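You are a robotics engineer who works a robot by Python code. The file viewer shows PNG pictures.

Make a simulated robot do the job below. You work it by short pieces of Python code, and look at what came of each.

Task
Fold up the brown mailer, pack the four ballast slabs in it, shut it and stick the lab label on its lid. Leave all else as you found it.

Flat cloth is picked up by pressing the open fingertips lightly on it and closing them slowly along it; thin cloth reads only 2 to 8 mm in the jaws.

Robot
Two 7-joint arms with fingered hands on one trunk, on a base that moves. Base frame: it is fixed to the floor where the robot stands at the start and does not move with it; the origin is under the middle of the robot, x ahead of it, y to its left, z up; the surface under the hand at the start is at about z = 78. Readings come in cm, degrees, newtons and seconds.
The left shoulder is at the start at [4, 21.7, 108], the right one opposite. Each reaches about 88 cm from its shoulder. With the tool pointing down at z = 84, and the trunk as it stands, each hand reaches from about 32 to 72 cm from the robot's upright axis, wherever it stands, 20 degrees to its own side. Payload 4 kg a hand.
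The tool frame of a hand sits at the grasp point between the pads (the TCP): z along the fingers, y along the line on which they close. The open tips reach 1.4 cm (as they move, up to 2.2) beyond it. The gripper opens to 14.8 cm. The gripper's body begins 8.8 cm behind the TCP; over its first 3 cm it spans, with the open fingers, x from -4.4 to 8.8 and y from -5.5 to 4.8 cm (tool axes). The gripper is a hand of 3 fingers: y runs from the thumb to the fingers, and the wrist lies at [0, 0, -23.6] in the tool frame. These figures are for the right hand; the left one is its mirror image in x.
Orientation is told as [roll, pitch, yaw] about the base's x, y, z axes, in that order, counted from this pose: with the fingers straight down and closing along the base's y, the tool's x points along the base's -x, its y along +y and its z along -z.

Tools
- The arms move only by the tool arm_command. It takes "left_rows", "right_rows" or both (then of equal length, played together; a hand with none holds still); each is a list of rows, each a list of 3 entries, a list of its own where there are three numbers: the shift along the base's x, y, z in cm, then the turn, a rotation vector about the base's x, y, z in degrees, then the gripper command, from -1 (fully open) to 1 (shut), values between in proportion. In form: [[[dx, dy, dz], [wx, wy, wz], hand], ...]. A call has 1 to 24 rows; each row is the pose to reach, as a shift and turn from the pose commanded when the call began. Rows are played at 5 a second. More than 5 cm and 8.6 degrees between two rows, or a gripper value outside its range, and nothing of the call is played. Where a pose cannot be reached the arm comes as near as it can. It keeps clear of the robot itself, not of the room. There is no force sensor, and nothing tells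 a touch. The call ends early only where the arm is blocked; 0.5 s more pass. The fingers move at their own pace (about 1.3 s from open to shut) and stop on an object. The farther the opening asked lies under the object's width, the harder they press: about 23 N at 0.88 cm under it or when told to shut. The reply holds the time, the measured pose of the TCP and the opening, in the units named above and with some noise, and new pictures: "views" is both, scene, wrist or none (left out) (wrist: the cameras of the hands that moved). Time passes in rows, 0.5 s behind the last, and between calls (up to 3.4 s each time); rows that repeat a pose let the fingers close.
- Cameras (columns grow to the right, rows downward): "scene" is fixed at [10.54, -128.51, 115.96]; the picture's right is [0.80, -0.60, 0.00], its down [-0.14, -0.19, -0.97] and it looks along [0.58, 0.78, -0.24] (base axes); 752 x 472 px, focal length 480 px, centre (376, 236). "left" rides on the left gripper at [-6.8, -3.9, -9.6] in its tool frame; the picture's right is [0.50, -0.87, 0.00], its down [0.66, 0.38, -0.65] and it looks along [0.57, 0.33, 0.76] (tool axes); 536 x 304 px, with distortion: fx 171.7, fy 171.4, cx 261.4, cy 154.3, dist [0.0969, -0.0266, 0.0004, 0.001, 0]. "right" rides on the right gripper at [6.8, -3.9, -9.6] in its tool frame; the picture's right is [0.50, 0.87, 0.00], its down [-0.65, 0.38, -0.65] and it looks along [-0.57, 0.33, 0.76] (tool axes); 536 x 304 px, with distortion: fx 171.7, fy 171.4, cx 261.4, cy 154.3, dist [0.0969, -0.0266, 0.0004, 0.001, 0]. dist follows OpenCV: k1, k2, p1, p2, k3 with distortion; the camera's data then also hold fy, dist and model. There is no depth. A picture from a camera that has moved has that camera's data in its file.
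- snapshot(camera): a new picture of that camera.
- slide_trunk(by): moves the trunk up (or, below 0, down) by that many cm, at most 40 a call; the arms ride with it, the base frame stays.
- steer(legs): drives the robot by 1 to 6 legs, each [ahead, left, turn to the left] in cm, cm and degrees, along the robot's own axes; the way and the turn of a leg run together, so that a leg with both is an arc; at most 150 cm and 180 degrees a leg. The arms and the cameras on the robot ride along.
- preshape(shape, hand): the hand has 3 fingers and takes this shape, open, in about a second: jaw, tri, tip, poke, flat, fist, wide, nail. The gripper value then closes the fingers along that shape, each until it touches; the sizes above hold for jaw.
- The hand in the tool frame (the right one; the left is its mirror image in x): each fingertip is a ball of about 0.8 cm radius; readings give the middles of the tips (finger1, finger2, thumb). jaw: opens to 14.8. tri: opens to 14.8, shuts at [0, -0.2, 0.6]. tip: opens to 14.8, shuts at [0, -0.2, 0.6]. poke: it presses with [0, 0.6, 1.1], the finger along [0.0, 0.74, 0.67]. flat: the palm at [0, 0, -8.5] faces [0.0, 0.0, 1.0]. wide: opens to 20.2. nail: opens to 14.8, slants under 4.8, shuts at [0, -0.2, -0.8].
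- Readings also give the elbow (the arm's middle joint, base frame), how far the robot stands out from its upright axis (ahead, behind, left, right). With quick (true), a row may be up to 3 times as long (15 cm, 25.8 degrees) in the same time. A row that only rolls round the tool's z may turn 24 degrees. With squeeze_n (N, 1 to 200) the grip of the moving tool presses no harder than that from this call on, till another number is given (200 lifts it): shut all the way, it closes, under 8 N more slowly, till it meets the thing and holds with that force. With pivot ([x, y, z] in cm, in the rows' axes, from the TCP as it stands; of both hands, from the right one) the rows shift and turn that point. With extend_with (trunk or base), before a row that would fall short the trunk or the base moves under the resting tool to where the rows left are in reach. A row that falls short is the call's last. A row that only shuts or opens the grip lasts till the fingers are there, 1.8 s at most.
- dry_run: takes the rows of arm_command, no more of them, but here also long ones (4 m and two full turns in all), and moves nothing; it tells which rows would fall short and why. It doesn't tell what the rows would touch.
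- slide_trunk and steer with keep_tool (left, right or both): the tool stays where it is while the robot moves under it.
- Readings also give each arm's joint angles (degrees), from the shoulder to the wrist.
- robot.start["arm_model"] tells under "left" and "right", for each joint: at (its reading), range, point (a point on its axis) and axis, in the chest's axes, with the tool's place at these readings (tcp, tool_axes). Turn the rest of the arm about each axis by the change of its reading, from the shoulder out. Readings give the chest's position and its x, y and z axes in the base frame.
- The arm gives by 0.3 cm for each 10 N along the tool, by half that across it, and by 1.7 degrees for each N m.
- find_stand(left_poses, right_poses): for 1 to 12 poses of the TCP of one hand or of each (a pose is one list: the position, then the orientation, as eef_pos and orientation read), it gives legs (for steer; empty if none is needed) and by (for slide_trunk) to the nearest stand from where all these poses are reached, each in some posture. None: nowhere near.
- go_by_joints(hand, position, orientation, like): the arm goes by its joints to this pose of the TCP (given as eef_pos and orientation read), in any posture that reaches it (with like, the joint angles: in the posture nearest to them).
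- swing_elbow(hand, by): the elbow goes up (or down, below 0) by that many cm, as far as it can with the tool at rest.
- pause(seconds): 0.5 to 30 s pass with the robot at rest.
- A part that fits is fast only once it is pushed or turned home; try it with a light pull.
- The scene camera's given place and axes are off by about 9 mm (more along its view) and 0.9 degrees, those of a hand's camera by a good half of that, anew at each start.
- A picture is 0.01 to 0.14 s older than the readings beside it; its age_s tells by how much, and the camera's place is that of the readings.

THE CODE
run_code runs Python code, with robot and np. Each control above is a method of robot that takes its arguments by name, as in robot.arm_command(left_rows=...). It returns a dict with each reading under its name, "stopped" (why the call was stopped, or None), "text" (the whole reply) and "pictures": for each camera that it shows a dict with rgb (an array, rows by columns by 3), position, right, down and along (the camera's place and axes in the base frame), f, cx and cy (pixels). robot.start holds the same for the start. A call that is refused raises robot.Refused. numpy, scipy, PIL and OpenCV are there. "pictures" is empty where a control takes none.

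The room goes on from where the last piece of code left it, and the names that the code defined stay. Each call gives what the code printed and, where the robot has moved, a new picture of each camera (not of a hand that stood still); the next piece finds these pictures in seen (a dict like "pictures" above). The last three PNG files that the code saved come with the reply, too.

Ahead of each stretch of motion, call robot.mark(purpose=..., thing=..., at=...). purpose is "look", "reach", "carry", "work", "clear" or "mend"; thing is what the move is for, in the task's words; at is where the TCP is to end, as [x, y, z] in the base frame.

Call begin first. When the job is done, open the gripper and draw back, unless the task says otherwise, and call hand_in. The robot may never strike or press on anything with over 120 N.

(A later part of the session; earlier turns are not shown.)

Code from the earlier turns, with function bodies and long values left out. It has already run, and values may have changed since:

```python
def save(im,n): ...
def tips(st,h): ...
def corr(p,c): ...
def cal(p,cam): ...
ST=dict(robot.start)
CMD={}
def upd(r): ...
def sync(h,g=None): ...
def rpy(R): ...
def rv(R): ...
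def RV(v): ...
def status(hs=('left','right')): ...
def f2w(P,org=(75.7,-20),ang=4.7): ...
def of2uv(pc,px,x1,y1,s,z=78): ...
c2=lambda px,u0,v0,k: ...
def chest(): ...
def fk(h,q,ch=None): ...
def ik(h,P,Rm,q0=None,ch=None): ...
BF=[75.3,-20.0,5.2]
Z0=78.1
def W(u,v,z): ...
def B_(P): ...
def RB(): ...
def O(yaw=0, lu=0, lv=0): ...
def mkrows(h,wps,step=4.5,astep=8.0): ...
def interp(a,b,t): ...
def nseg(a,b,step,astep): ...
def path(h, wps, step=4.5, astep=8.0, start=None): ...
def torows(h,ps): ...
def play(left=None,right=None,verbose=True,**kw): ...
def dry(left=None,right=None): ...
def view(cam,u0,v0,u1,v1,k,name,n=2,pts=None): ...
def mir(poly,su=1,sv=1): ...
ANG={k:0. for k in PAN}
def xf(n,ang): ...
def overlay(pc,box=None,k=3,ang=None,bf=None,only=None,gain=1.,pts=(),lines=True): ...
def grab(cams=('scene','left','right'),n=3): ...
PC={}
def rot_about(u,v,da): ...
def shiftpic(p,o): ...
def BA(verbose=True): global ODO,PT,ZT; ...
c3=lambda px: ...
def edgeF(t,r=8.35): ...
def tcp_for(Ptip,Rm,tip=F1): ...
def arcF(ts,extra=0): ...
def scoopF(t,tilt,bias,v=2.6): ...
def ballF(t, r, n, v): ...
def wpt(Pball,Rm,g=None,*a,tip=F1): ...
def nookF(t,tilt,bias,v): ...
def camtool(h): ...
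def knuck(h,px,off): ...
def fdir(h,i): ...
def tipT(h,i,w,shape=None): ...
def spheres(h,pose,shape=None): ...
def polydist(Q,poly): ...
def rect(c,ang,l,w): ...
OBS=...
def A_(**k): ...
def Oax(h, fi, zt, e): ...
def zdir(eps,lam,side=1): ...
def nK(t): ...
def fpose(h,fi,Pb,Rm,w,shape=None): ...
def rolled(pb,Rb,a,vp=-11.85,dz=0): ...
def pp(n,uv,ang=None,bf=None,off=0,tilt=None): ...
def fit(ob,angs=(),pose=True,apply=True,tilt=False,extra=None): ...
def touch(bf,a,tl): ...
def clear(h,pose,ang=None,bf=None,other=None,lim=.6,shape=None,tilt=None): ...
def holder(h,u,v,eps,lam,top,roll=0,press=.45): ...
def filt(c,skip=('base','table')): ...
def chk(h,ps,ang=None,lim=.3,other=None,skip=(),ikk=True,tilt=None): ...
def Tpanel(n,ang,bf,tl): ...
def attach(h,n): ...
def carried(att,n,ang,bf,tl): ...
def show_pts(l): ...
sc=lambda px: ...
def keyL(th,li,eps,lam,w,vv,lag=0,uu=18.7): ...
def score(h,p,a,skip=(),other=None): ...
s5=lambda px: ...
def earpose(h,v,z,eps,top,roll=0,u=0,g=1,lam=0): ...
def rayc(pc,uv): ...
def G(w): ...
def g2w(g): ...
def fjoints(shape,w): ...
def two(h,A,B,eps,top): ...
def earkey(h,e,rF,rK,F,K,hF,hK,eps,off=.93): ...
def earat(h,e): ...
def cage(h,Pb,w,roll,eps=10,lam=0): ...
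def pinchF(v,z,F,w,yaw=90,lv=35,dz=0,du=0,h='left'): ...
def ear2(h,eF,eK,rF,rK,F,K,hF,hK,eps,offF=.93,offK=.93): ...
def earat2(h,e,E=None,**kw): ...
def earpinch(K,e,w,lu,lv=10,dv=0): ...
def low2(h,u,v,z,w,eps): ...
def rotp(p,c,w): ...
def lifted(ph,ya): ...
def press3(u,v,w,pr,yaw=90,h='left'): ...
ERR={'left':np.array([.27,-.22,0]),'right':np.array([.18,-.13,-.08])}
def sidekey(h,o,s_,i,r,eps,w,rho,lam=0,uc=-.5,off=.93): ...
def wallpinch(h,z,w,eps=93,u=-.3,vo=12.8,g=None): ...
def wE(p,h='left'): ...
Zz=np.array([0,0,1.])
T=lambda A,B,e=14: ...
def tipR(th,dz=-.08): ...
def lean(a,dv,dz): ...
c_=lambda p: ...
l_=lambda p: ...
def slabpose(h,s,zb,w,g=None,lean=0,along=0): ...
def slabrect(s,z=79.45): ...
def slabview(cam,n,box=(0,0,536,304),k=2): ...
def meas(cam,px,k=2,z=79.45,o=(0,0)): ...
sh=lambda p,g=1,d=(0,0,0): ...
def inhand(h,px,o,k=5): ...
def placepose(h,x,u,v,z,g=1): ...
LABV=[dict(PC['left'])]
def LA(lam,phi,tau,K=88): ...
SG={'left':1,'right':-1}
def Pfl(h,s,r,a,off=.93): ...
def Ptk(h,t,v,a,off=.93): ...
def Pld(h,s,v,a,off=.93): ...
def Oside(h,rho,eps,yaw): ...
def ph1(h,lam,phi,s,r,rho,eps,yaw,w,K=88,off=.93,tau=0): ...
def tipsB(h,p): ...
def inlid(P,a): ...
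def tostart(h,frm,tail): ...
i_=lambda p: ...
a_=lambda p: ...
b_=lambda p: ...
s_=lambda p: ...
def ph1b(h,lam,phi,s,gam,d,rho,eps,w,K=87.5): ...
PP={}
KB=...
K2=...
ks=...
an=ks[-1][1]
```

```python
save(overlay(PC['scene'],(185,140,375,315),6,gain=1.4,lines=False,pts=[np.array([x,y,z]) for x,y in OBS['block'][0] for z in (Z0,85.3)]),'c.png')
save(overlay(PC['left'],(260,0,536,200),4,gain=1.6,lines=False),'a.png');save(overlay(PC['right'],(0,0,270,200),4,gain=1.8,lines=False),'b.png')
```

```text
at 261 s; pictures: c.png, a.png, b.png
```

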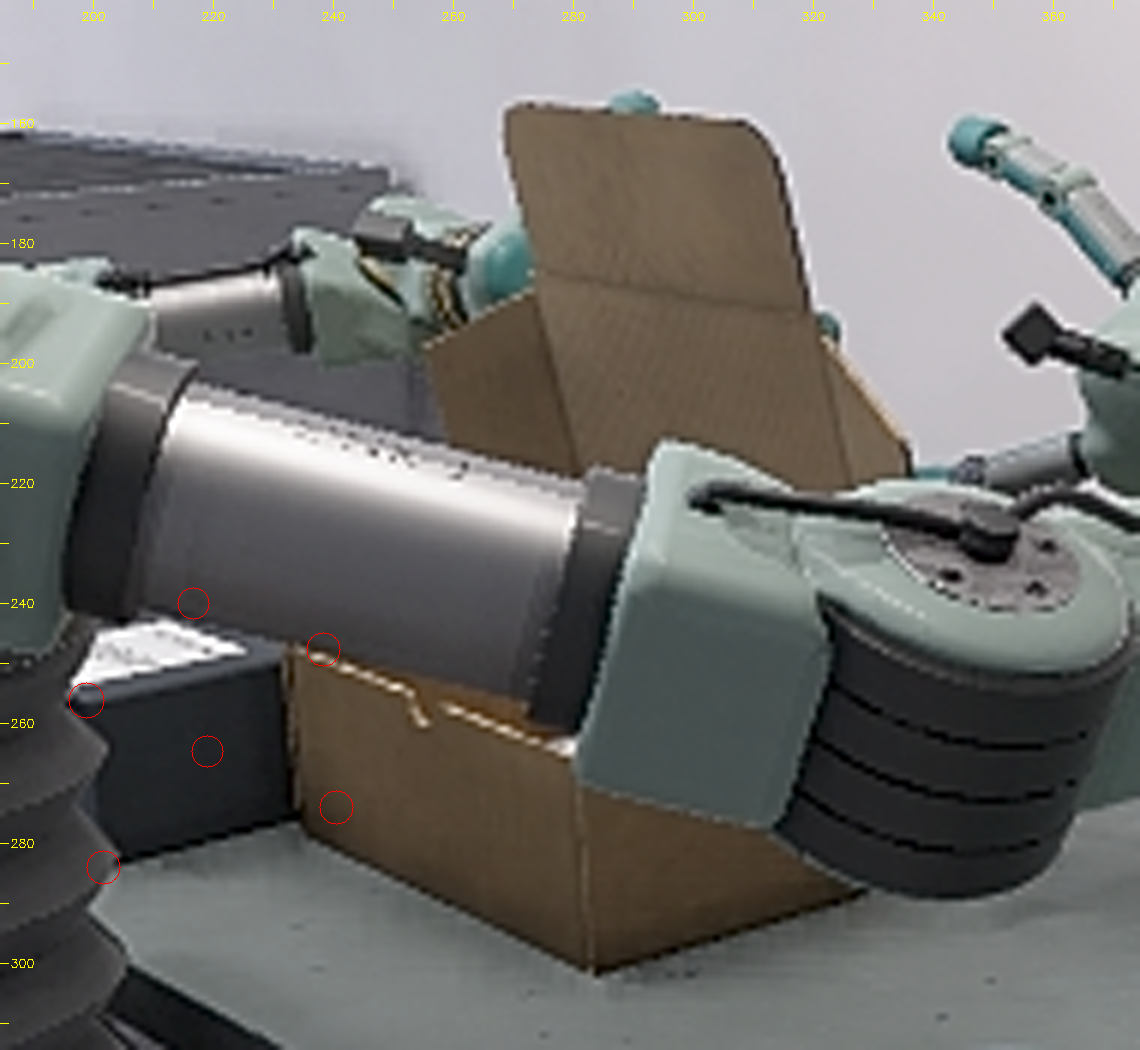

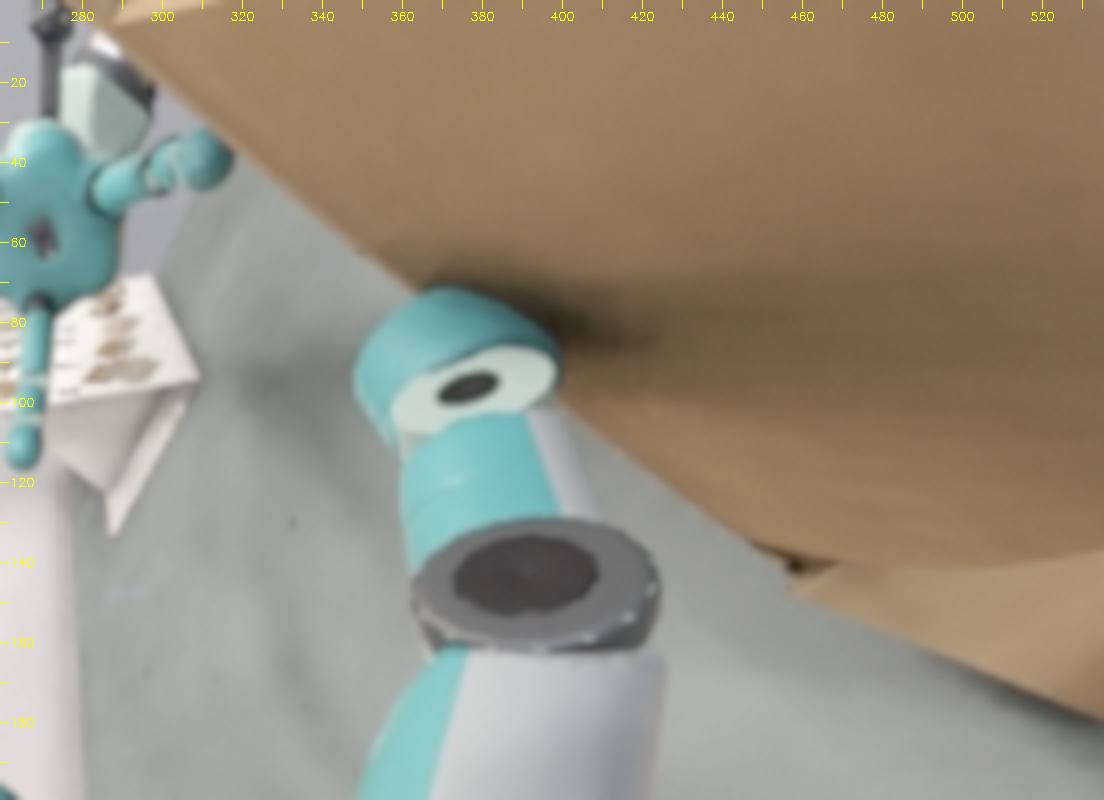

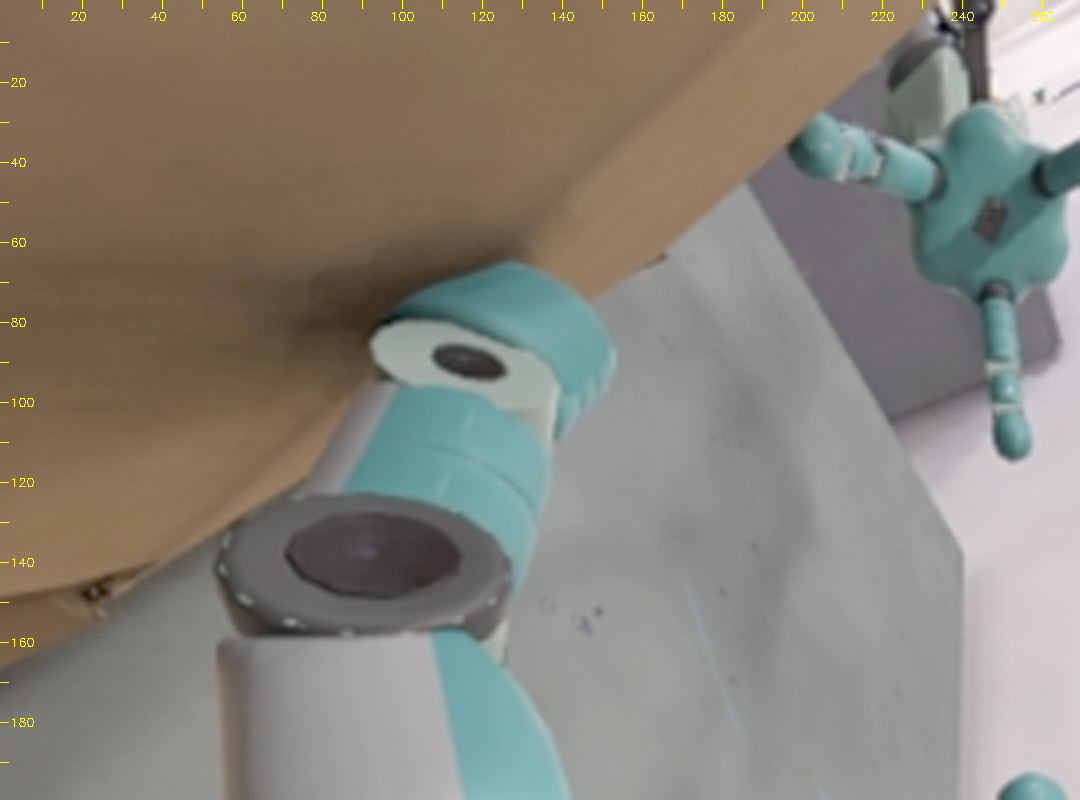

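```python
a_=lambda p:c2(p,260,0,4);b_=lambda p:c2(p,0,0,4);s_=lambda p:c2(p,185,140,6)
ob=[('oL',(7.85,20.2),'left',a_((795,592))),('oR',(7.85,-20.2),'right',b_((100,615))),('K',(16.1,11.3),'right',b_((655,262))),
('base',(-7.75,-11.85),'scene',s_((594,972))),('base',(-7.75,11.85),'scene',s_((303,830))),('flR',(28.2,-18.4),'scene',s_((905,443))),('flL',(28.2,18.4),'scene',s_((425,347))),('lid',(31.2,-10.8),'scene',s_((812,310))),('lid',(31.2,10.8),'scene',s_((535,274))),('tuck',(38.6,10.1),'scene',s_((508,110))),('tuck',(38.6,-10.1),'scene',s_((765,132))),('F',(-16.1,11.55),'scene',s_((295,646))),('F',(-15.1,0),'scene',s_((430,722)))]
BF[0]-=5.5;BF[1]-=.6;ANG.update(lid=14,flL=25,flR=25,K=90,tuck=0)
fit(ob,angs=('K','lid','flL','flR','F'))
print('lam',ANG['lid']+ANG['K']-90)
for h in ('left','right'): print(inlid(B_(tips(ST,h)),ANG).round(1).tolist(),B_(tips(ST,h)).round(1).tolist())
print([np.round(B_(np.array([x,y,Z0])),1) for x,y in OBS['block'][0]],[np.round(B_(np.array([x,y,Z0])),1) for x,y in OBS['label'][0]])
save(overlay(PC['scene'],(185,140,375,315),6,gain=1.4),'c.png')
save(overlay(PC['left'],(0,0,536,304),2,gain=1.3),'a.png');save(overlay(PC['right'],(0,0,536,304),2,gain=1.5),'b.png')
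```

```text
[ 59.89 -21.9    5.64] [0. 0. 0.] {'K': 88.6, 'lid': 13.3, 'flL': 17.5, 'flR': 18.3, 'F': 94.8} [6.2 1.3 3.8 1.7 1.7 1.5 2.3 1.7 1.3 2.5 1.  0.3 0.2]
lam 11.948891165797292
[[19.2, -8.3, 12.5], [7.1, -14.5, 11.9], [7.8, -0.8, 11.5]] [[12.1, 12.5, 29.0], [20.7, 11.9, 18.4], [7.1, 11.5, 16.2]]
[[19.2, -8.4, -10.9], [7.1, -14.6, -10.1], [7.8, -1.0, -10.2]] [[12.2, -10.9, 29.0], [20.7, -10.1, 18.5], [7.3, -10.2, 16.3]]
[array([-4.5, 14.4,  0. ]), array([-4.9, 26.8,  0. ]), array([-15.8,  26.4,   0. ]), array([-15.3,  13.8,   0. ])] [array([-7.4, 23.9,  0. ]), array([-7.1, 16.2,  0. ]), array([-18.7,  15.6,   0. ]), array([-19. ,  23.3,   0. ])]
at 261 s; pictures: c.png, a.png, b.png
```

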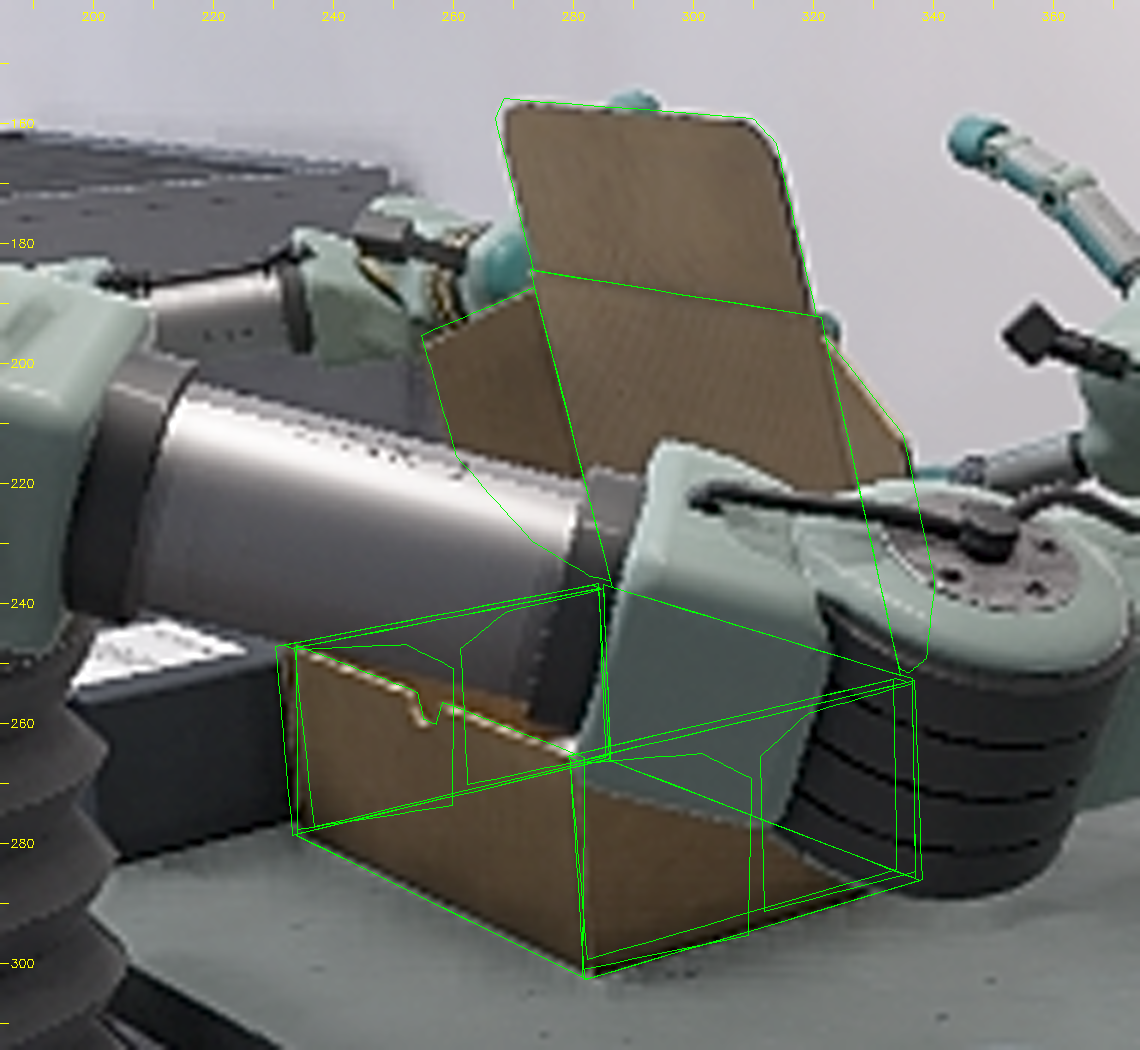

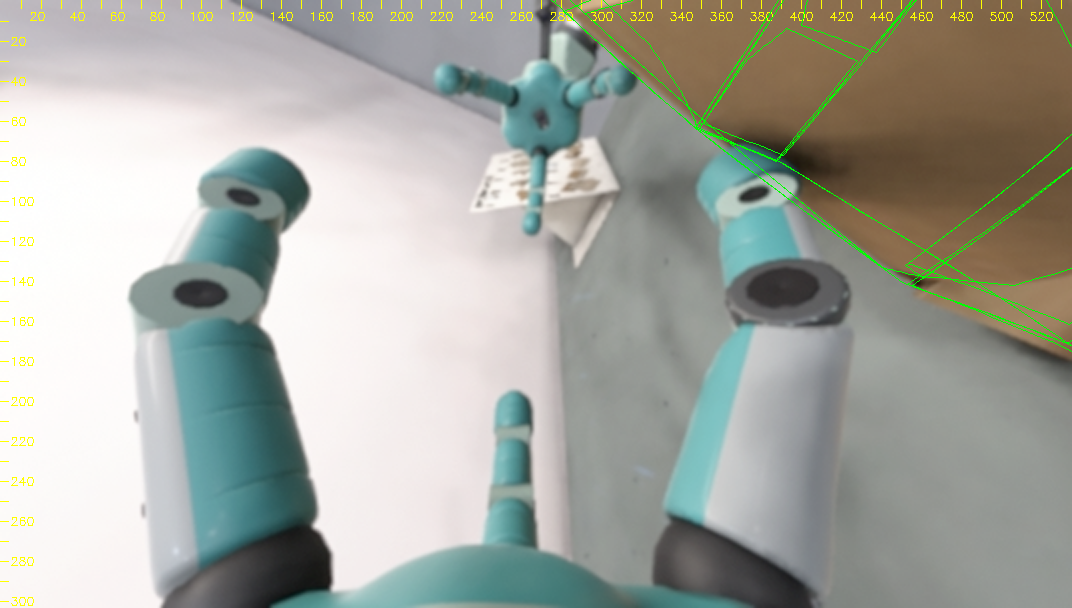

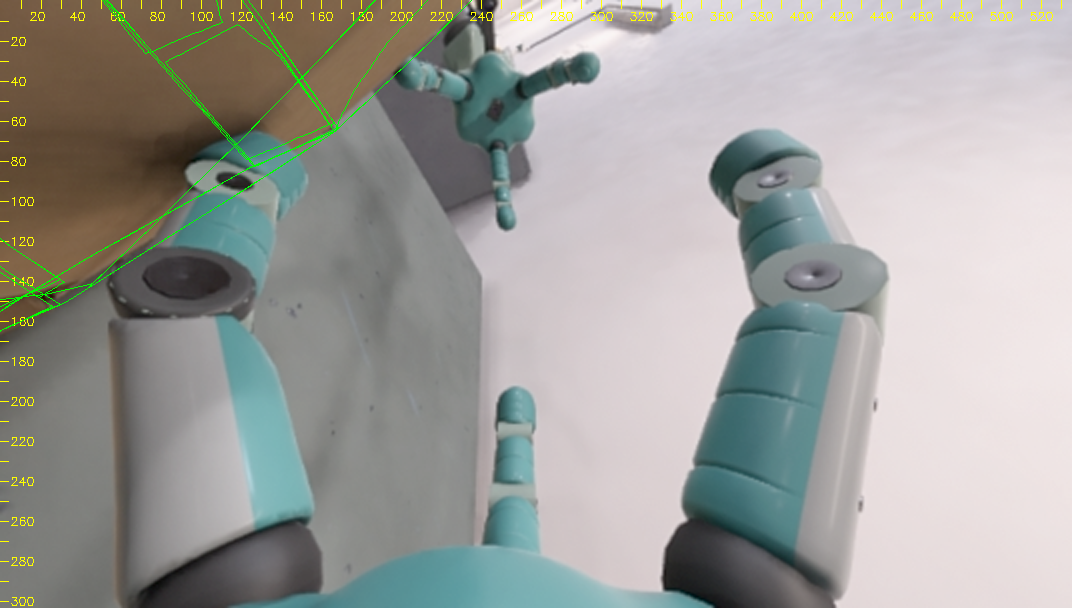

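```python
Vv=RB()@np.array([0,1.,0]);Uu=RB()@np.array([1.,0,0])
ANG.update(F=92)
print([(w,fjoints('wide',w).round(1).tolist()) for w in (0,.9,4,6.5)])
def Oroll(h,rho,eps):
    e=np.radians(eps);r=np.radians(rho);up=np.array([0,-SG[h]*np.sin(e),np.cos(e)])
    return Oax(h,0,zdir(eps,0,SG[h]),up*np.cos(r)-np.array([1.,0,0])*np.sin(r))
def flpinch(h,lam,phi,ao,af,w,s=10.6,r=5.8,K=88.5,back=0,g=None,dphi=0):
    a=LA(lam,phi,0,K);P=Pfl(h,s,r,a,0);a2=LA(lam,phi+dphi,0,K);nrm=Pfl(h,s,r,a2,-1)-Pfl(h,s,r,a2,0)
    zt=np.array([np.tan(np.radians(af)),-SG[h]*np.tan(np.radians(ao)),-1]);Rm=Oax(h,1,zt,nrm)
    off=np.interp(w,[.9,4.5,8],[.31,.76,1.2])
    return [W(*P)-Rm@(fdir(h,1)*off+np.array([0,0,.45+back])),Rm,G(w) if g is None else g],a
FK=[(2,8,20,2),(3,20,20,3),(3,40,19,5),(3,60,18,8),(2,80,17,11),(2,100,16,14),(1,120,15,17),(0,142,15,19)]
for h in ('left','right'):
    q=np.array([95,25,-100,80,-100,100,-20.]);o='left' if h=='right' else 'right'
    for k in FK:
        p,a=flpinch(h,*k,.9);q,e=ik(h,p[0],p[1],q)
        print(k,B_(p[0]).round(1),{kk:v for kk,v in clear(h,p,a,lim=1.2,other=flpinch(o,*k,.9)[0]).items() if 'tip/fl' not in kk},q,e)
```

```text
[(0, [[3.4, -9.3], [3.9, -4.2], [2.4, -1.0], [0.8, 0.6]]), (0.9, [[3.4, -9.3], [4.2, -4.2], [2.8, -1.0], [1.2, 0.6]]), (4, [[3.4, -9.3], [5.4, -4.5], [4.4, -1.2], [2.8, 0.6]]), (6.5, [[3.4, -9.3], [5.7, -4.6], [5.2, -1.4], [4.0, 0.6]])]
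(2, 8, 20, 2) [ 7.1 16.7 19.5] {'f1mid/flL': 0.9, 'f1dist/flL': 0.3, 'f2dist/flL': 0.7, 'thmid/flL': 0.6, 'thdist/flL': 0.3} [104.7  39.7 -91.   91.  -97.4  97.4 -30.9] 0.0
(3, 20, 20, 3) [ 5.7 16.5 19.4] {'f1mid/flL': 1.0, 'f1dist/flL': 0.4, 'f2mid/flL': 1.2, 'f2dist/flL': 0.6, 'thmid/flL': 0.7, 'thdist/flL': 0.4} [104.3  41.3 -89.8  95.8 -98.5  96.4 -15.9] 0.0
(3, 40, 19, 5) [ 3.9 15.6 19.2] {'f1mid/flL': 1.0, 'f1dist/flL': 0.4, 'f2mid/flL': 1.1, 'f2dist/flL': 0.6, 'thmid/flL': 0.8, 'thdist/flL': 0.4} [ 103.8   42.1  -87.9  102.4 -101.5   95.7   10.1] 0.0
(3, 60, 18, 8) [ 2.5 14.1 19.2] {'f1mid/flL': 1.0, 'f1dist/flL': 0.4, 'f2mid/flL': 1.0, 'f2dist/flL': 0.5, 'thmid/flL': 0.9, 'thdist/flL': 0.4} [ 102.9   41.7  -85.6  108.5 -105.9   95.4   37.1] 0.0
(2, 80, 17, 11) [ 1.9 12.2 19.2] {'f1mid/flL': 1.1, 'f1dist/flL': 0.4, 'f2mid/flL': 0.9, 'f2dist/flL': 0.5, 'thmid/flL': 0.9, 'thdist/flL': 0.4} [ 101.9   39.6  -83.4  112.3 -110.9   96.4   63. ] 0.0
(2, 100, 16, 14) [ 1.8 10.2 19.2] {'f1mid/flL': 1.1, 'f1dist/flL': 0.5, 'f2mid/flL': 0.8, 'f2dist/flL': 0.4, 'thmid/flL': 0.9, 'thdist/flL': 0.5} [ 100.6   36.4  -81.3  114.5 -116.5   98.5   87.6] 0.0
(1, 120, 15, 17) [ 2.5  8.3 19.3] {'f1mid/flL': 1.1, 'f1dist/flL': 0.5, 'f2mid/flL': 0.7, 'f2dist/flL': 0.4, 'thmid/flL': 1.0, 'thdist/flL': 0.5} [  99.2   32.7  -79.5  114.4 -122.5  101.4  109.9] 0.0
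(0, 142, 15, 19) [ 4.   6.5 19.4] {'f2mid/lid': 1.0, 'f2prox/tuck': 0.9, 'f2mid/tuck': 1.0, 'f1mid/flL': 1.1, 'f1dist/flL': 0.5, 'f2mid/flL': 0.6, 'f2dist/flL': 0.3, 'thmid/flL': 1.0, 'thdist/flL': 0.5} [  96.7   29.3  -76.8  111.8 -127.9  104.5  131.9] 0.0
(2, 8, 20, 2) [  7.1 -16.7  19.5] {'f1mid/flR': 0.9, 'f1dist/flR': 0.3, 'f2dist/flR': 0.7, 'thmid/flR': 0.6, 'thdist/flR': 0.3} [105.3  44.2 -92.   91.2 -97.1  98.7 -35. ] 0.0
(3, 20, 20, 3) [  5.7 -16.5  19.4] {'f1mid/flR': 1.0, 'f1dist/flR': 0.4, 'f2mid/flR': 1.2, 'f2dist/flR': 0.6, 'thmid/flR': 0.7, 'thdist/flR': 0.4} [104.9  46.  -90.7  96.  -98.   97.6 -20.2] 0.0
(3, 40, 19, 5) [  3.9 -15.6  19.2] {'f1mid/flR': 1.0, 'f1dist/flR': 0.4, 'f2mid/flR': 1.1, 'f2dist/flR': 0.6, 'thmid/flR': 0.8, 'thdist/flR': 0.4} [ 104.4   47.1  -88.8  102.8 -100.8   96.6    5.9] 0.0
(3, 60, 18, 8) [  2.5 -14.1  19.2] {'f1mid/flR': 1.0, 'f1dist/flR': 0.4, 'f2mid/flR': 1.0, 'f2dist/flR': 0.5, 'thmid/flR': 0.9, 'thdist/flR': 0.4} [ 103.5   47.   -86.5  109.3 -104.8   95.8   33. ] 0.0
(2, 80, 17, 11) [  1.9 -12.2  19.2] {'f1mid/flR': 1.1, 'f1dist/flR': 0.4, 'f2mid/flR': 0.9, 'f2dist/flR': 0.5, 'thmid/flR': 0.9, 'thdist/flR': 0.4} [ 102.5   45.2  -84.2  113.4 -109.4   96.3   59.2] 0.0
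(2, 100, 16, 14) [  1.8 -10.2  19.2] {'f1mid/flR': 1.1, 'f1dist/flR': 0.5, 'f2mid/flR': 0.8, 'f2dist/flR': 0.4, 'thmid/flR': 0.9, 'thdist/flR': 0.5} [ 101.1   42.3  -82.   116.1 -114.8   97.8   84.4] 0.0
(1, 120, 15, 17) [ 2.5 -8.3 19.3] {'f1mid/flR': 1.1, 'f1dist/flR': 0.5, 'f2mid/flR': 0.7, 'f2dist/flR': 0.4, 'thmid/flR': 1.0, 'thdist/flR': 0.5} [  99.7   38.7  -80.   116.5 -120.6  100.3  107.4] 0.0
(0, 142, 15, 19) [ 4.  -6.5 19.4] {'f2mid/lid': 1.0, 'f2prox/tuck': 0.9, 'f2mid/tuck': 1.0, 'f1mid/flR': 1.1, 'f1dist/flR': 0.5, 'f2mid/flR': 0.6, 'f2dist/flR': 0.3, 'thmid/flR': 1.0, 'thdist/flR': 0.5} [  97.2   35.2  -77.3  114.2 -125.8  103.1  130. ] 0.0
at 261 s; pictures: none, as the robot has not moved
```

```python
ERR['left']=np.array([.25,-.25,-.05]);ERR['right']=np.array([.12,-.2,-.12])
for h in ('left','right'):
    s=SG[h];c0=CMD[h];Hv=wE(flpinch(h,2,8,20,2,6.5,back=5.0)[0],h)
    wp=[(c0[0]+Uu*1.6+Vv*s*.3,None,None),(c0[0]+Uu*2.6+Vv*s*2.5+Zz*.6,Oroll(h,16,-1),G(12)),(W(15,s*18.5,23.5),Oroll(h,45,12),G(8)),(W(13.5,s*22.5,26),Oroll(h,95,32),G(6.5)),(W(10.5,s*22,27),Oroll(h,155,54),None),(Hv[0]+np.array([0,0,1.2])+Vv*s*.6,Oroll(h,198,67),None),Hv]
    PP[h]=path(h,wp,astep=8.55)
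    an=[LA(12,18,0,88.6)]+[LA(6,12,0,88.6)]+[LA(2,8,0,88.6)]*(len(PP[h])-2)
    print(len(PP[h]));chk(h,PP[h],an,lim=1.2)
dry(PP['left'],PP['right'])
print(min(clear('right',p,lim=20).get('wrist/card',20) for p in PP['right']))
```

```text
28
last q [ 106.    38.8  -85.1   84.9 -101.7  108.7  -38.3]
28
last q [ 105.    43.7  -83.4   85.  -104.1  112.3  -43.5]
left hand would fall short: row 22, 23, 24 (row 22: joint 3, 7 at its end (1 is at the shoulder); short by 0.4 cm and 110.0 degrees; another posture of the arm reaches the last pose; with extend_with the robot looks for a place from which the rows are in reach)
right hand would fall short: row 22, 23, 24 (row 22: joint 6 at its end (1 is at the shoulder); short by 1.3 cm and 274.0 degrees; another posture of the arm reaches the last pose; with extend_with the robot looks for a place from which the rows are in reach)
left fingertips at the last pose, as now bent (base frame): [[68.0, 4.2, 99.3], [58.0, -4.7, 101.7], [71.0, -8.3, 103.9]]
right fingertips at the last pose, as now bent (base frame): [[73.0, -45.9, 99.3], [61.4, -39.2, 101.8], [73.4, -33.1, 104.0]]
4.8
at 261 s; pictures: scene
```

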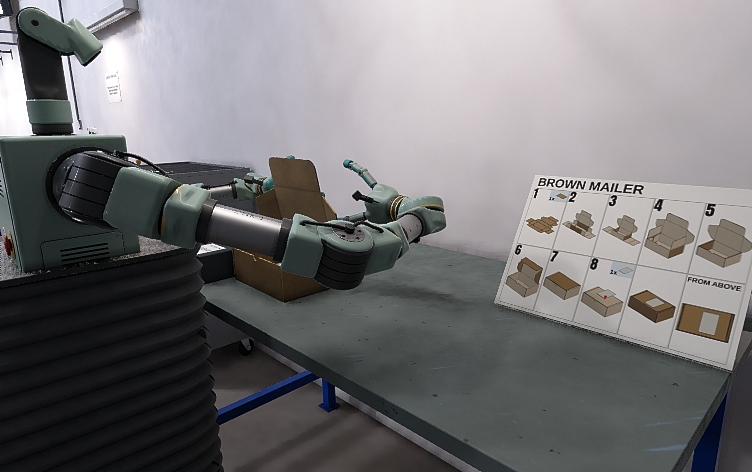

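```python
robot.mark(purpose='mend',thing='lid side flaps of the brown mailer',at=list(map(float,PP['right'][-1][0])))
play(PP['left'],PP['right'])
grab()
an=LA(2,8,0,88.6)
save(overlay(PC['left'],(0,0,536,304),2,gain=1.3,ang=an),'a.png');save(overlay(PC['right'],(0,0,536,304),2,gain=1.5,ang=an),'b.png');save(overlay(PC['scene'],(185,140,375,315),6,gain=1.3,ang=an),'c.png')
```

```text
left pos [65.61, -2.65, 102.27] err [-0.29  0.31  0.08] rerr [ 0.1 -0.  -0.1] w 6.46 q [105.9, 39.9, -84.3, 86.6, -102.2, 109.3, -38.0] tips [[-3.43, 2.0, 0.54], [3.48, 2.0, 0.55], [0.04, -4.08, 0.45]]
right pos [69.18, -39.62, 102.33] err [-0.23  0.17  0.21] rerr [0.1 0.3 0.3] w 6.61 q [105.3, 43.9, -82.8, 86.4, -103.9, 112.7, -42.4] tips [[3.46, 1.97, 0.61], [-3.55, 2.0, 0.47], [-0.06, -4.05, 0.57]]
t 268.4 stopped None chest [14.6, -24.89, 107.61]
at 268 s; pictures: scene, right, left, a.png, b.png, c.png
```

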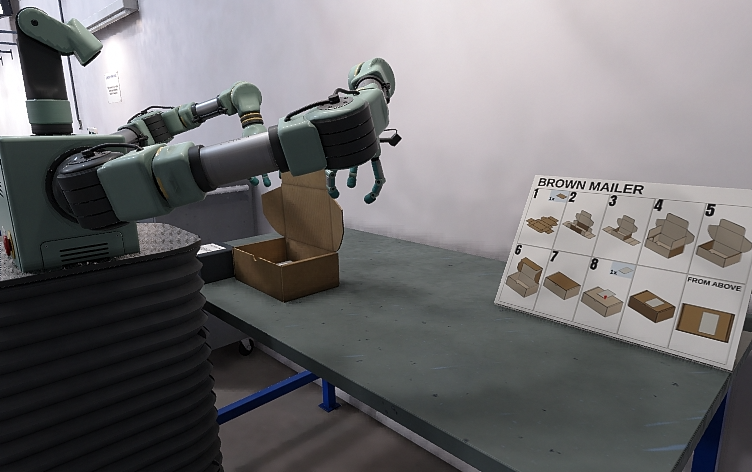

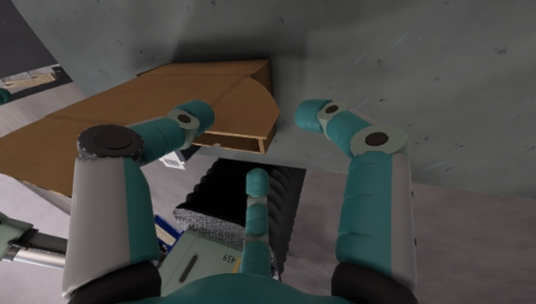

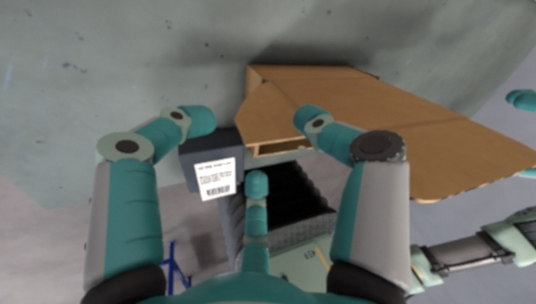

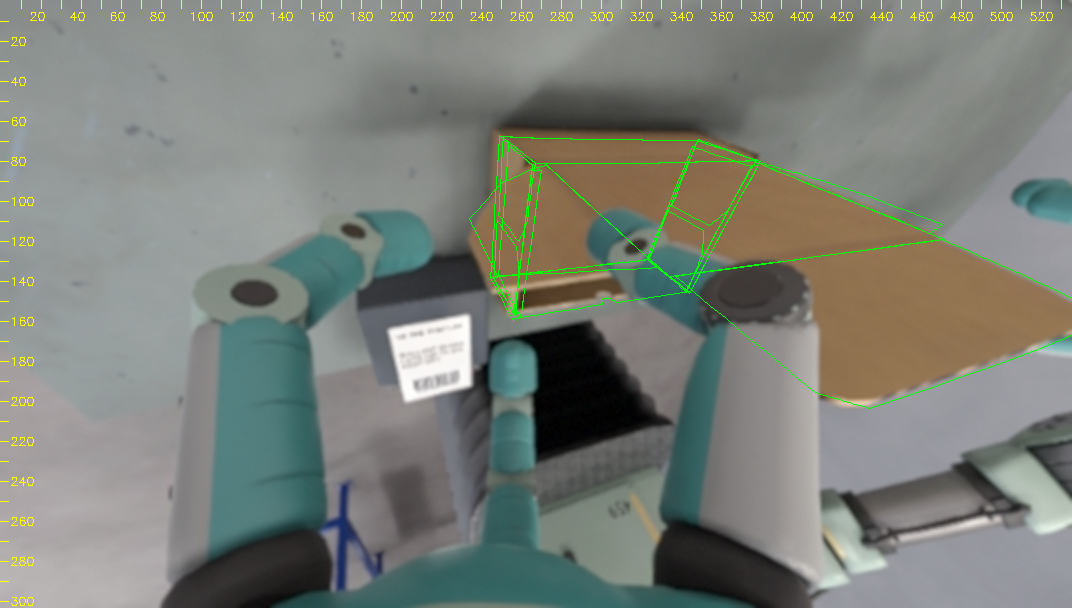

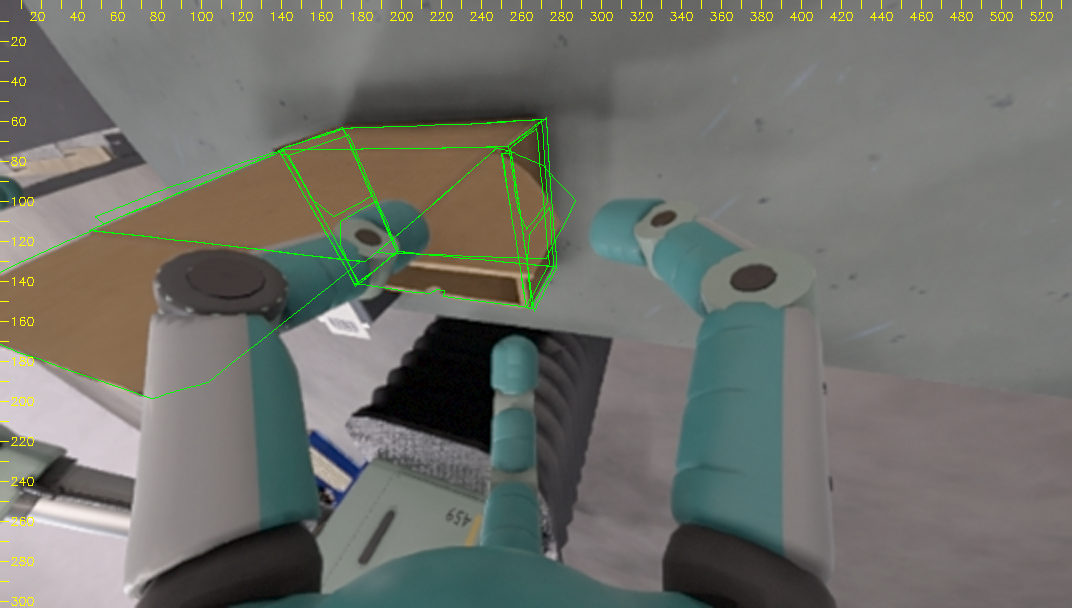

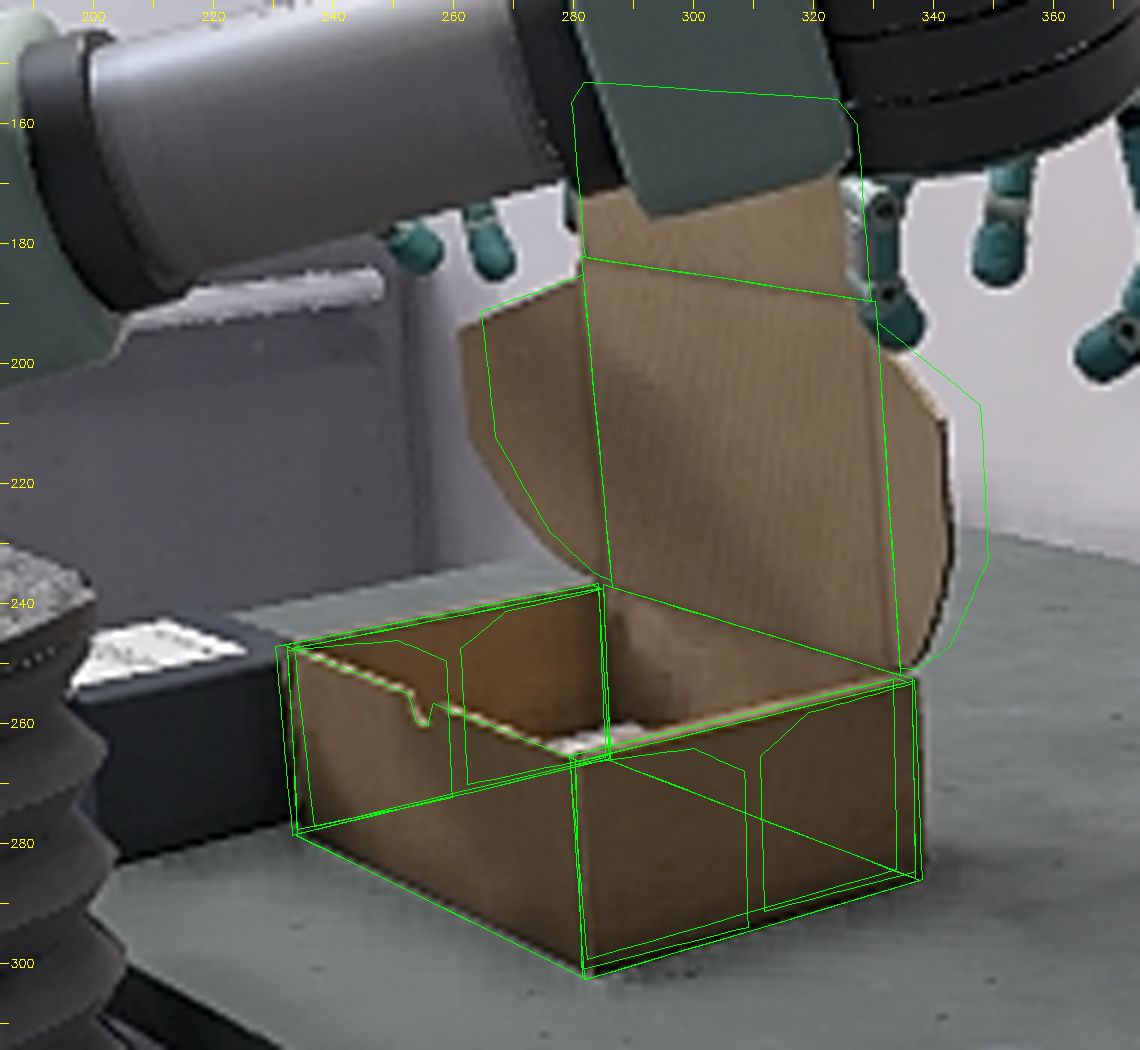

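```python
LABV.append(dict(PC['left']))
save(overlay(PC['left'],(170,50,400,215),5,gain=1.2,lines=False),'a.png');save(overlay(PC['right'],(120,45,320,175),5,gain=1.6,lines=False),'b.png')
save(overlay(PC['scene'],(185,160,375,315),6,gain=1.3,lines=False),'c.png')
```

```text
at 268 s; pictures: a.png, b.png, c.png
```

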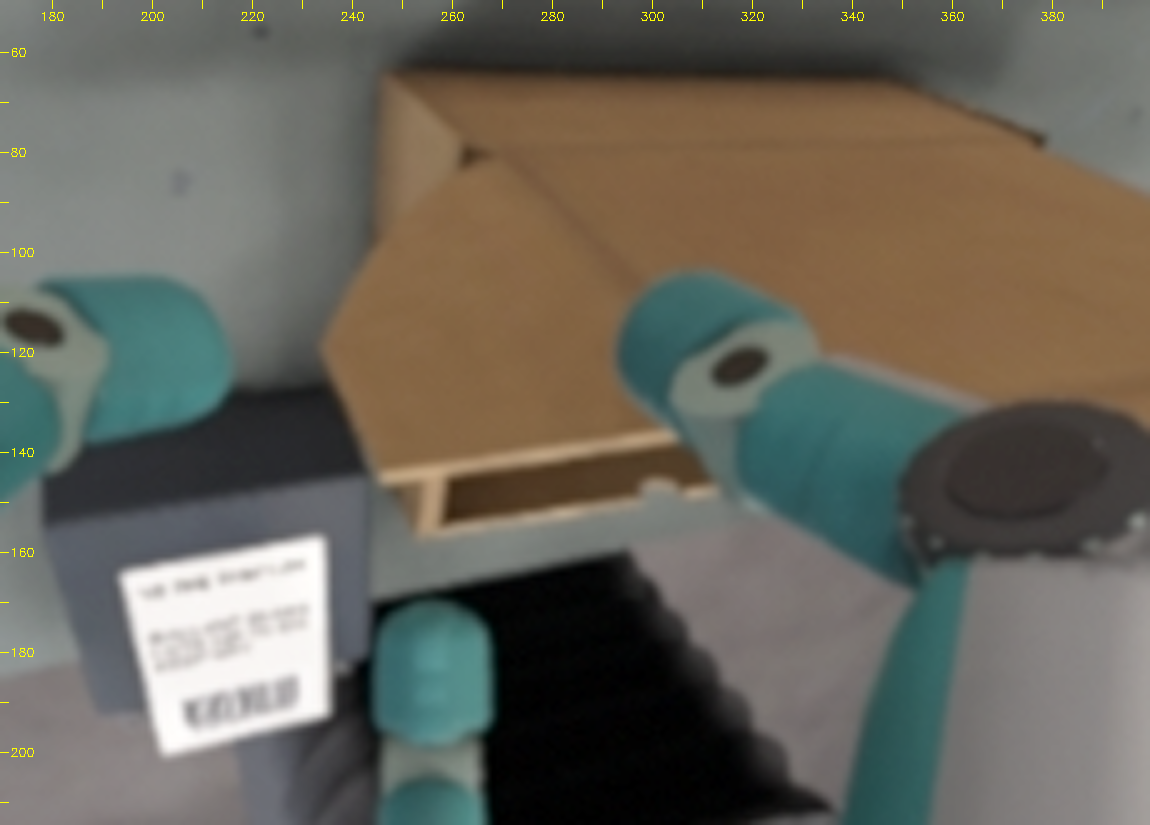

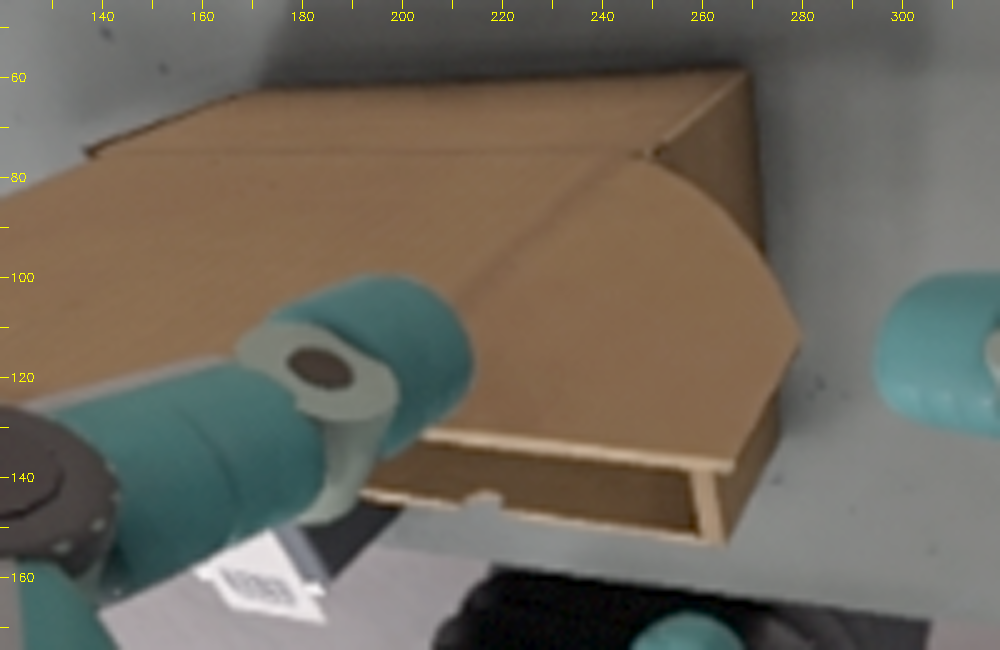

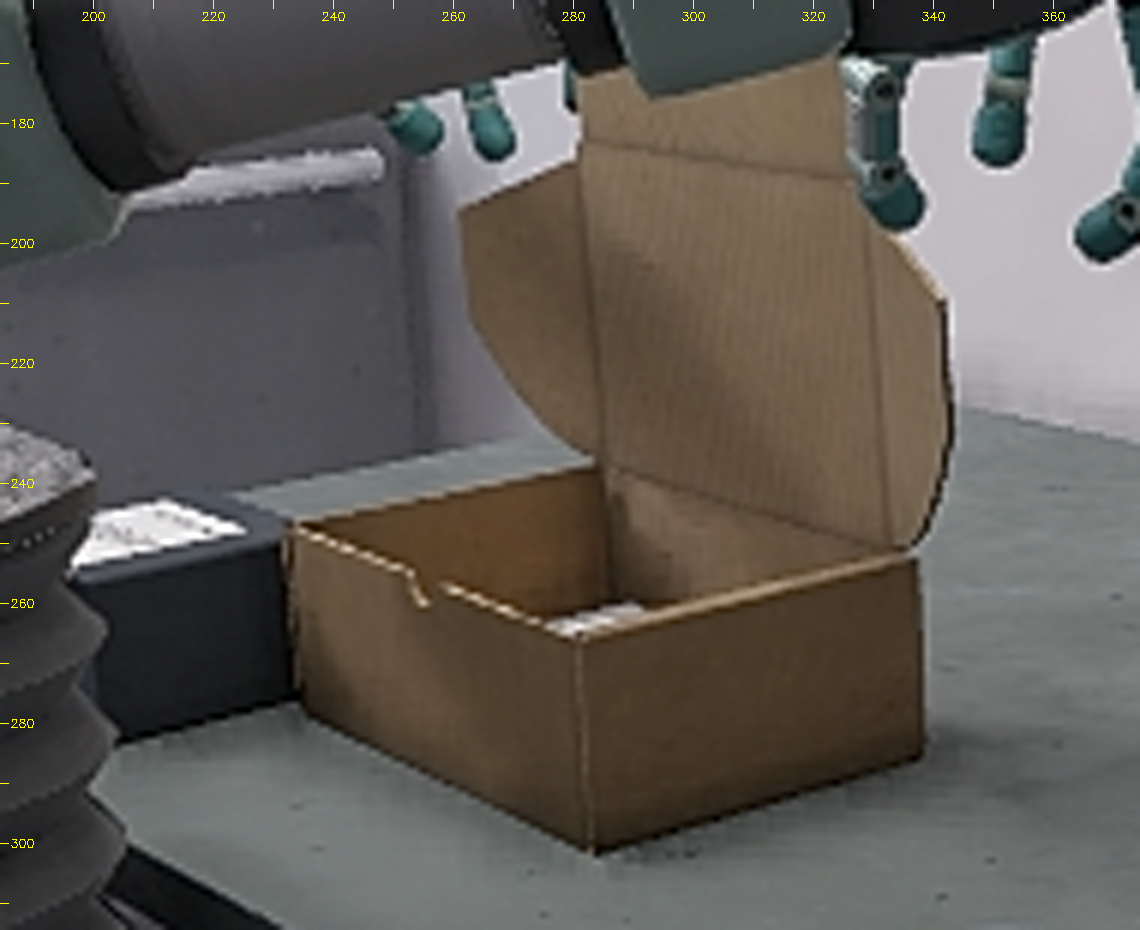

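```python
a_=lambda p:c2(p,170,50,5);b_=lambda p:c2(p,120,45,5);s_=lambda p:c2(p,185,160,6)
LABV.append(dict(PC['right']))
ob=[('base',(7.85,11.9),'left',a_((385,72))),('base',(7.85,-11.9),'left',a_((900,80))),('lid',(16.1,10.8),'left',a_((503,152))),('oR',(7.85,-20.2),'left',a_((1047,141))),('flL',(22.3,18.3),'left',a_((320,347))),('flL',(28.2,18.4),'left',a_((378,477))),('oL',(-7.85,20.2),'left',a_((418,538))),('F',(-15.6,0),'left',a_((660,487))),
('base',(7.85,-11.9),'right',b_((748,68))),('base',(7.85,11.9),'right',b_((258,90))),('lid',(16.1,-10.8),'right',b_((622,153))),('oL',(7.85,20.2),'right',b_((83,151))),('flR',(22.3,-18.3),'right',b_((803,338))),('flR',(28.2,-18.4),'right',b_((735,465))),('oR',(-7.85,-20.2),'right',b_((727,543))),('F',(-15.6,0),'right',b_((485,497))),
('base',(-7.8,-11.9),'scene',s_((593,853))),('base',(7.8,-11.9),'scene',s_((925,752))),('base',(-7.75,11.85),'scene',s_((303,710))),('flR',(28.2,-18.4),'scene',s_((943,300))),('flL',(28.2,18.4),'scene',s_((459,211))),('lid',(31.2,10.8),'scene',s_((578,140))),('lid',(16.1,-10.8),'scene',s_((893,548))),('lid',(16.1,10.8),'scene',s_((605,465)))]
ANG.update(lid=4,flL=18,flR=18,K=88.6)
fit(ob,angs=('K','lid','flL','flR','F'))
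print('lam',ANG['lid']+ANG['K']-90)
Pl=meas('left',[(120,570),(325,534),(333,714),(161,756)],5,85.5,(170,50));print(Pl.round(1))
Pl=meas('left',[(45,528),(368,475),(368,690),(100,714)],5,85.3,(170,50));print(Pl.round(1))
```

```text
[ 60.2  -21.47   5.75] [0. 0. 0.] {'K': 91.7, 'lid': -1.4, 'flL': 17.6, 'flR': 19.8, 'F': 93.6} [0.9 2.3 2.2 0.3 1.2 1.4 2.1 1.2 2.5 3.1 2.6 2.3 1.8 1.5 0.6 0.7 0.7 0.7
 1.  2.5 3.1 1.2 0.8 0.1]
lam 0.3009817266127186
centre [45.14 -3.48 85.5 ] sides [ 7.73 11.6   7.94 11.48] ang 8.2
[[50.3  1.2 85.5]
 [51.4 -6.5 85.5]
 [39.9 -8.2 85.5]
 [38.9 -0.4 85.5]]
centre [47.42 -3.08 85.3 ] sides [11.59 13.18 12.02 10.27] ang 8.3
[[52.3  3.5 85.3]
 [54.1 -8.  85.3]
 [41.1 -9.9 85.3]
 [42.2  2.1 85.3]]
at 268 s; pictures: none, as the robot has not moved
```

```python
Vv=RB()@np.array([0,1.,0]);Uu=RB()@np.array([1.,0,0])
ERR['left']=np.array([.27,-.28,-.08]);ERR['right']=np.array([.2,-.18,-.18])
PH0={'left':17.6,'right':19.8};KK=91.3
for h in ('left','right'):
    a1=wE(flpinch(h,.3,PH0[h],20,3,6.5,K=KK,back=3.4)[0],h);a2=wE(flpinch(h,.3,PH0[h],20,3,4.5,K=KK,back=1.2,g=G(6.5))[0],h)
    a3=wE(flpinch(h,.3,PH0[h],20,3,3,K=KK,g=G(4))[0],h);a4=wE(flpinch(h,.3,PH0[h],20,3,.9,K=KK,g=G(2))[0],h)
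    PP[h]=path(h,[a1,a2,a3,a4],astep=8.5);PP[h]+=[sh(a4)]
    chk(h,PP[h][:-2],lim=.4,ikk=False)
print(len(PP['left']),len(PP['right']))
robot.mark(purpose='reach',thing='lid side flaps of the brown mailer',at=list(map(float,PP['right'][-1][0])))
play(PP['left'],PP['right'])
grab()
save(overlay(PC['left'],(120,20,420,230),3,gain=1.3),'a.png');save(overlay(PC['right'],(100,20,400,230),3,gain=1.5),'b.png');save(overlay(PC['scene'],(225,160,375,315),6,gain=1.3),'c.png')
```

```text
6 6
left pos [64.42, -4.58, 97.44] err [-0.39  0.08 -0.04] rerr [-0.  -0.1 -0. ] w 0.0 q [99.6, 41.6, -82.0, 95.7, -104.7, 102.6, -19.0] tips [[-0.66, 0.32, 0.56], [0.94, 0.55, 0.58], [0.05, -0.49, 0.53]]
right pos [67.7, -37.36, 97.54] err [-0.14  0.14  0.16] rerr [ 0.2  0.2 -0. ] w 0.15 q [98.3, 44.9, -79.9, 95.5, -105.9, 105.8, -21.0] tips [[0.61, 0.13, 0.54], [-0.74, 0.56, 0.56], [-0.06, -0.58, 0.46]]
t 271.2 stopped None chest [14.64, -24.89, 107.61]
at 271 s; pictures: scene, right, left, a.png, b.png, c.png
```

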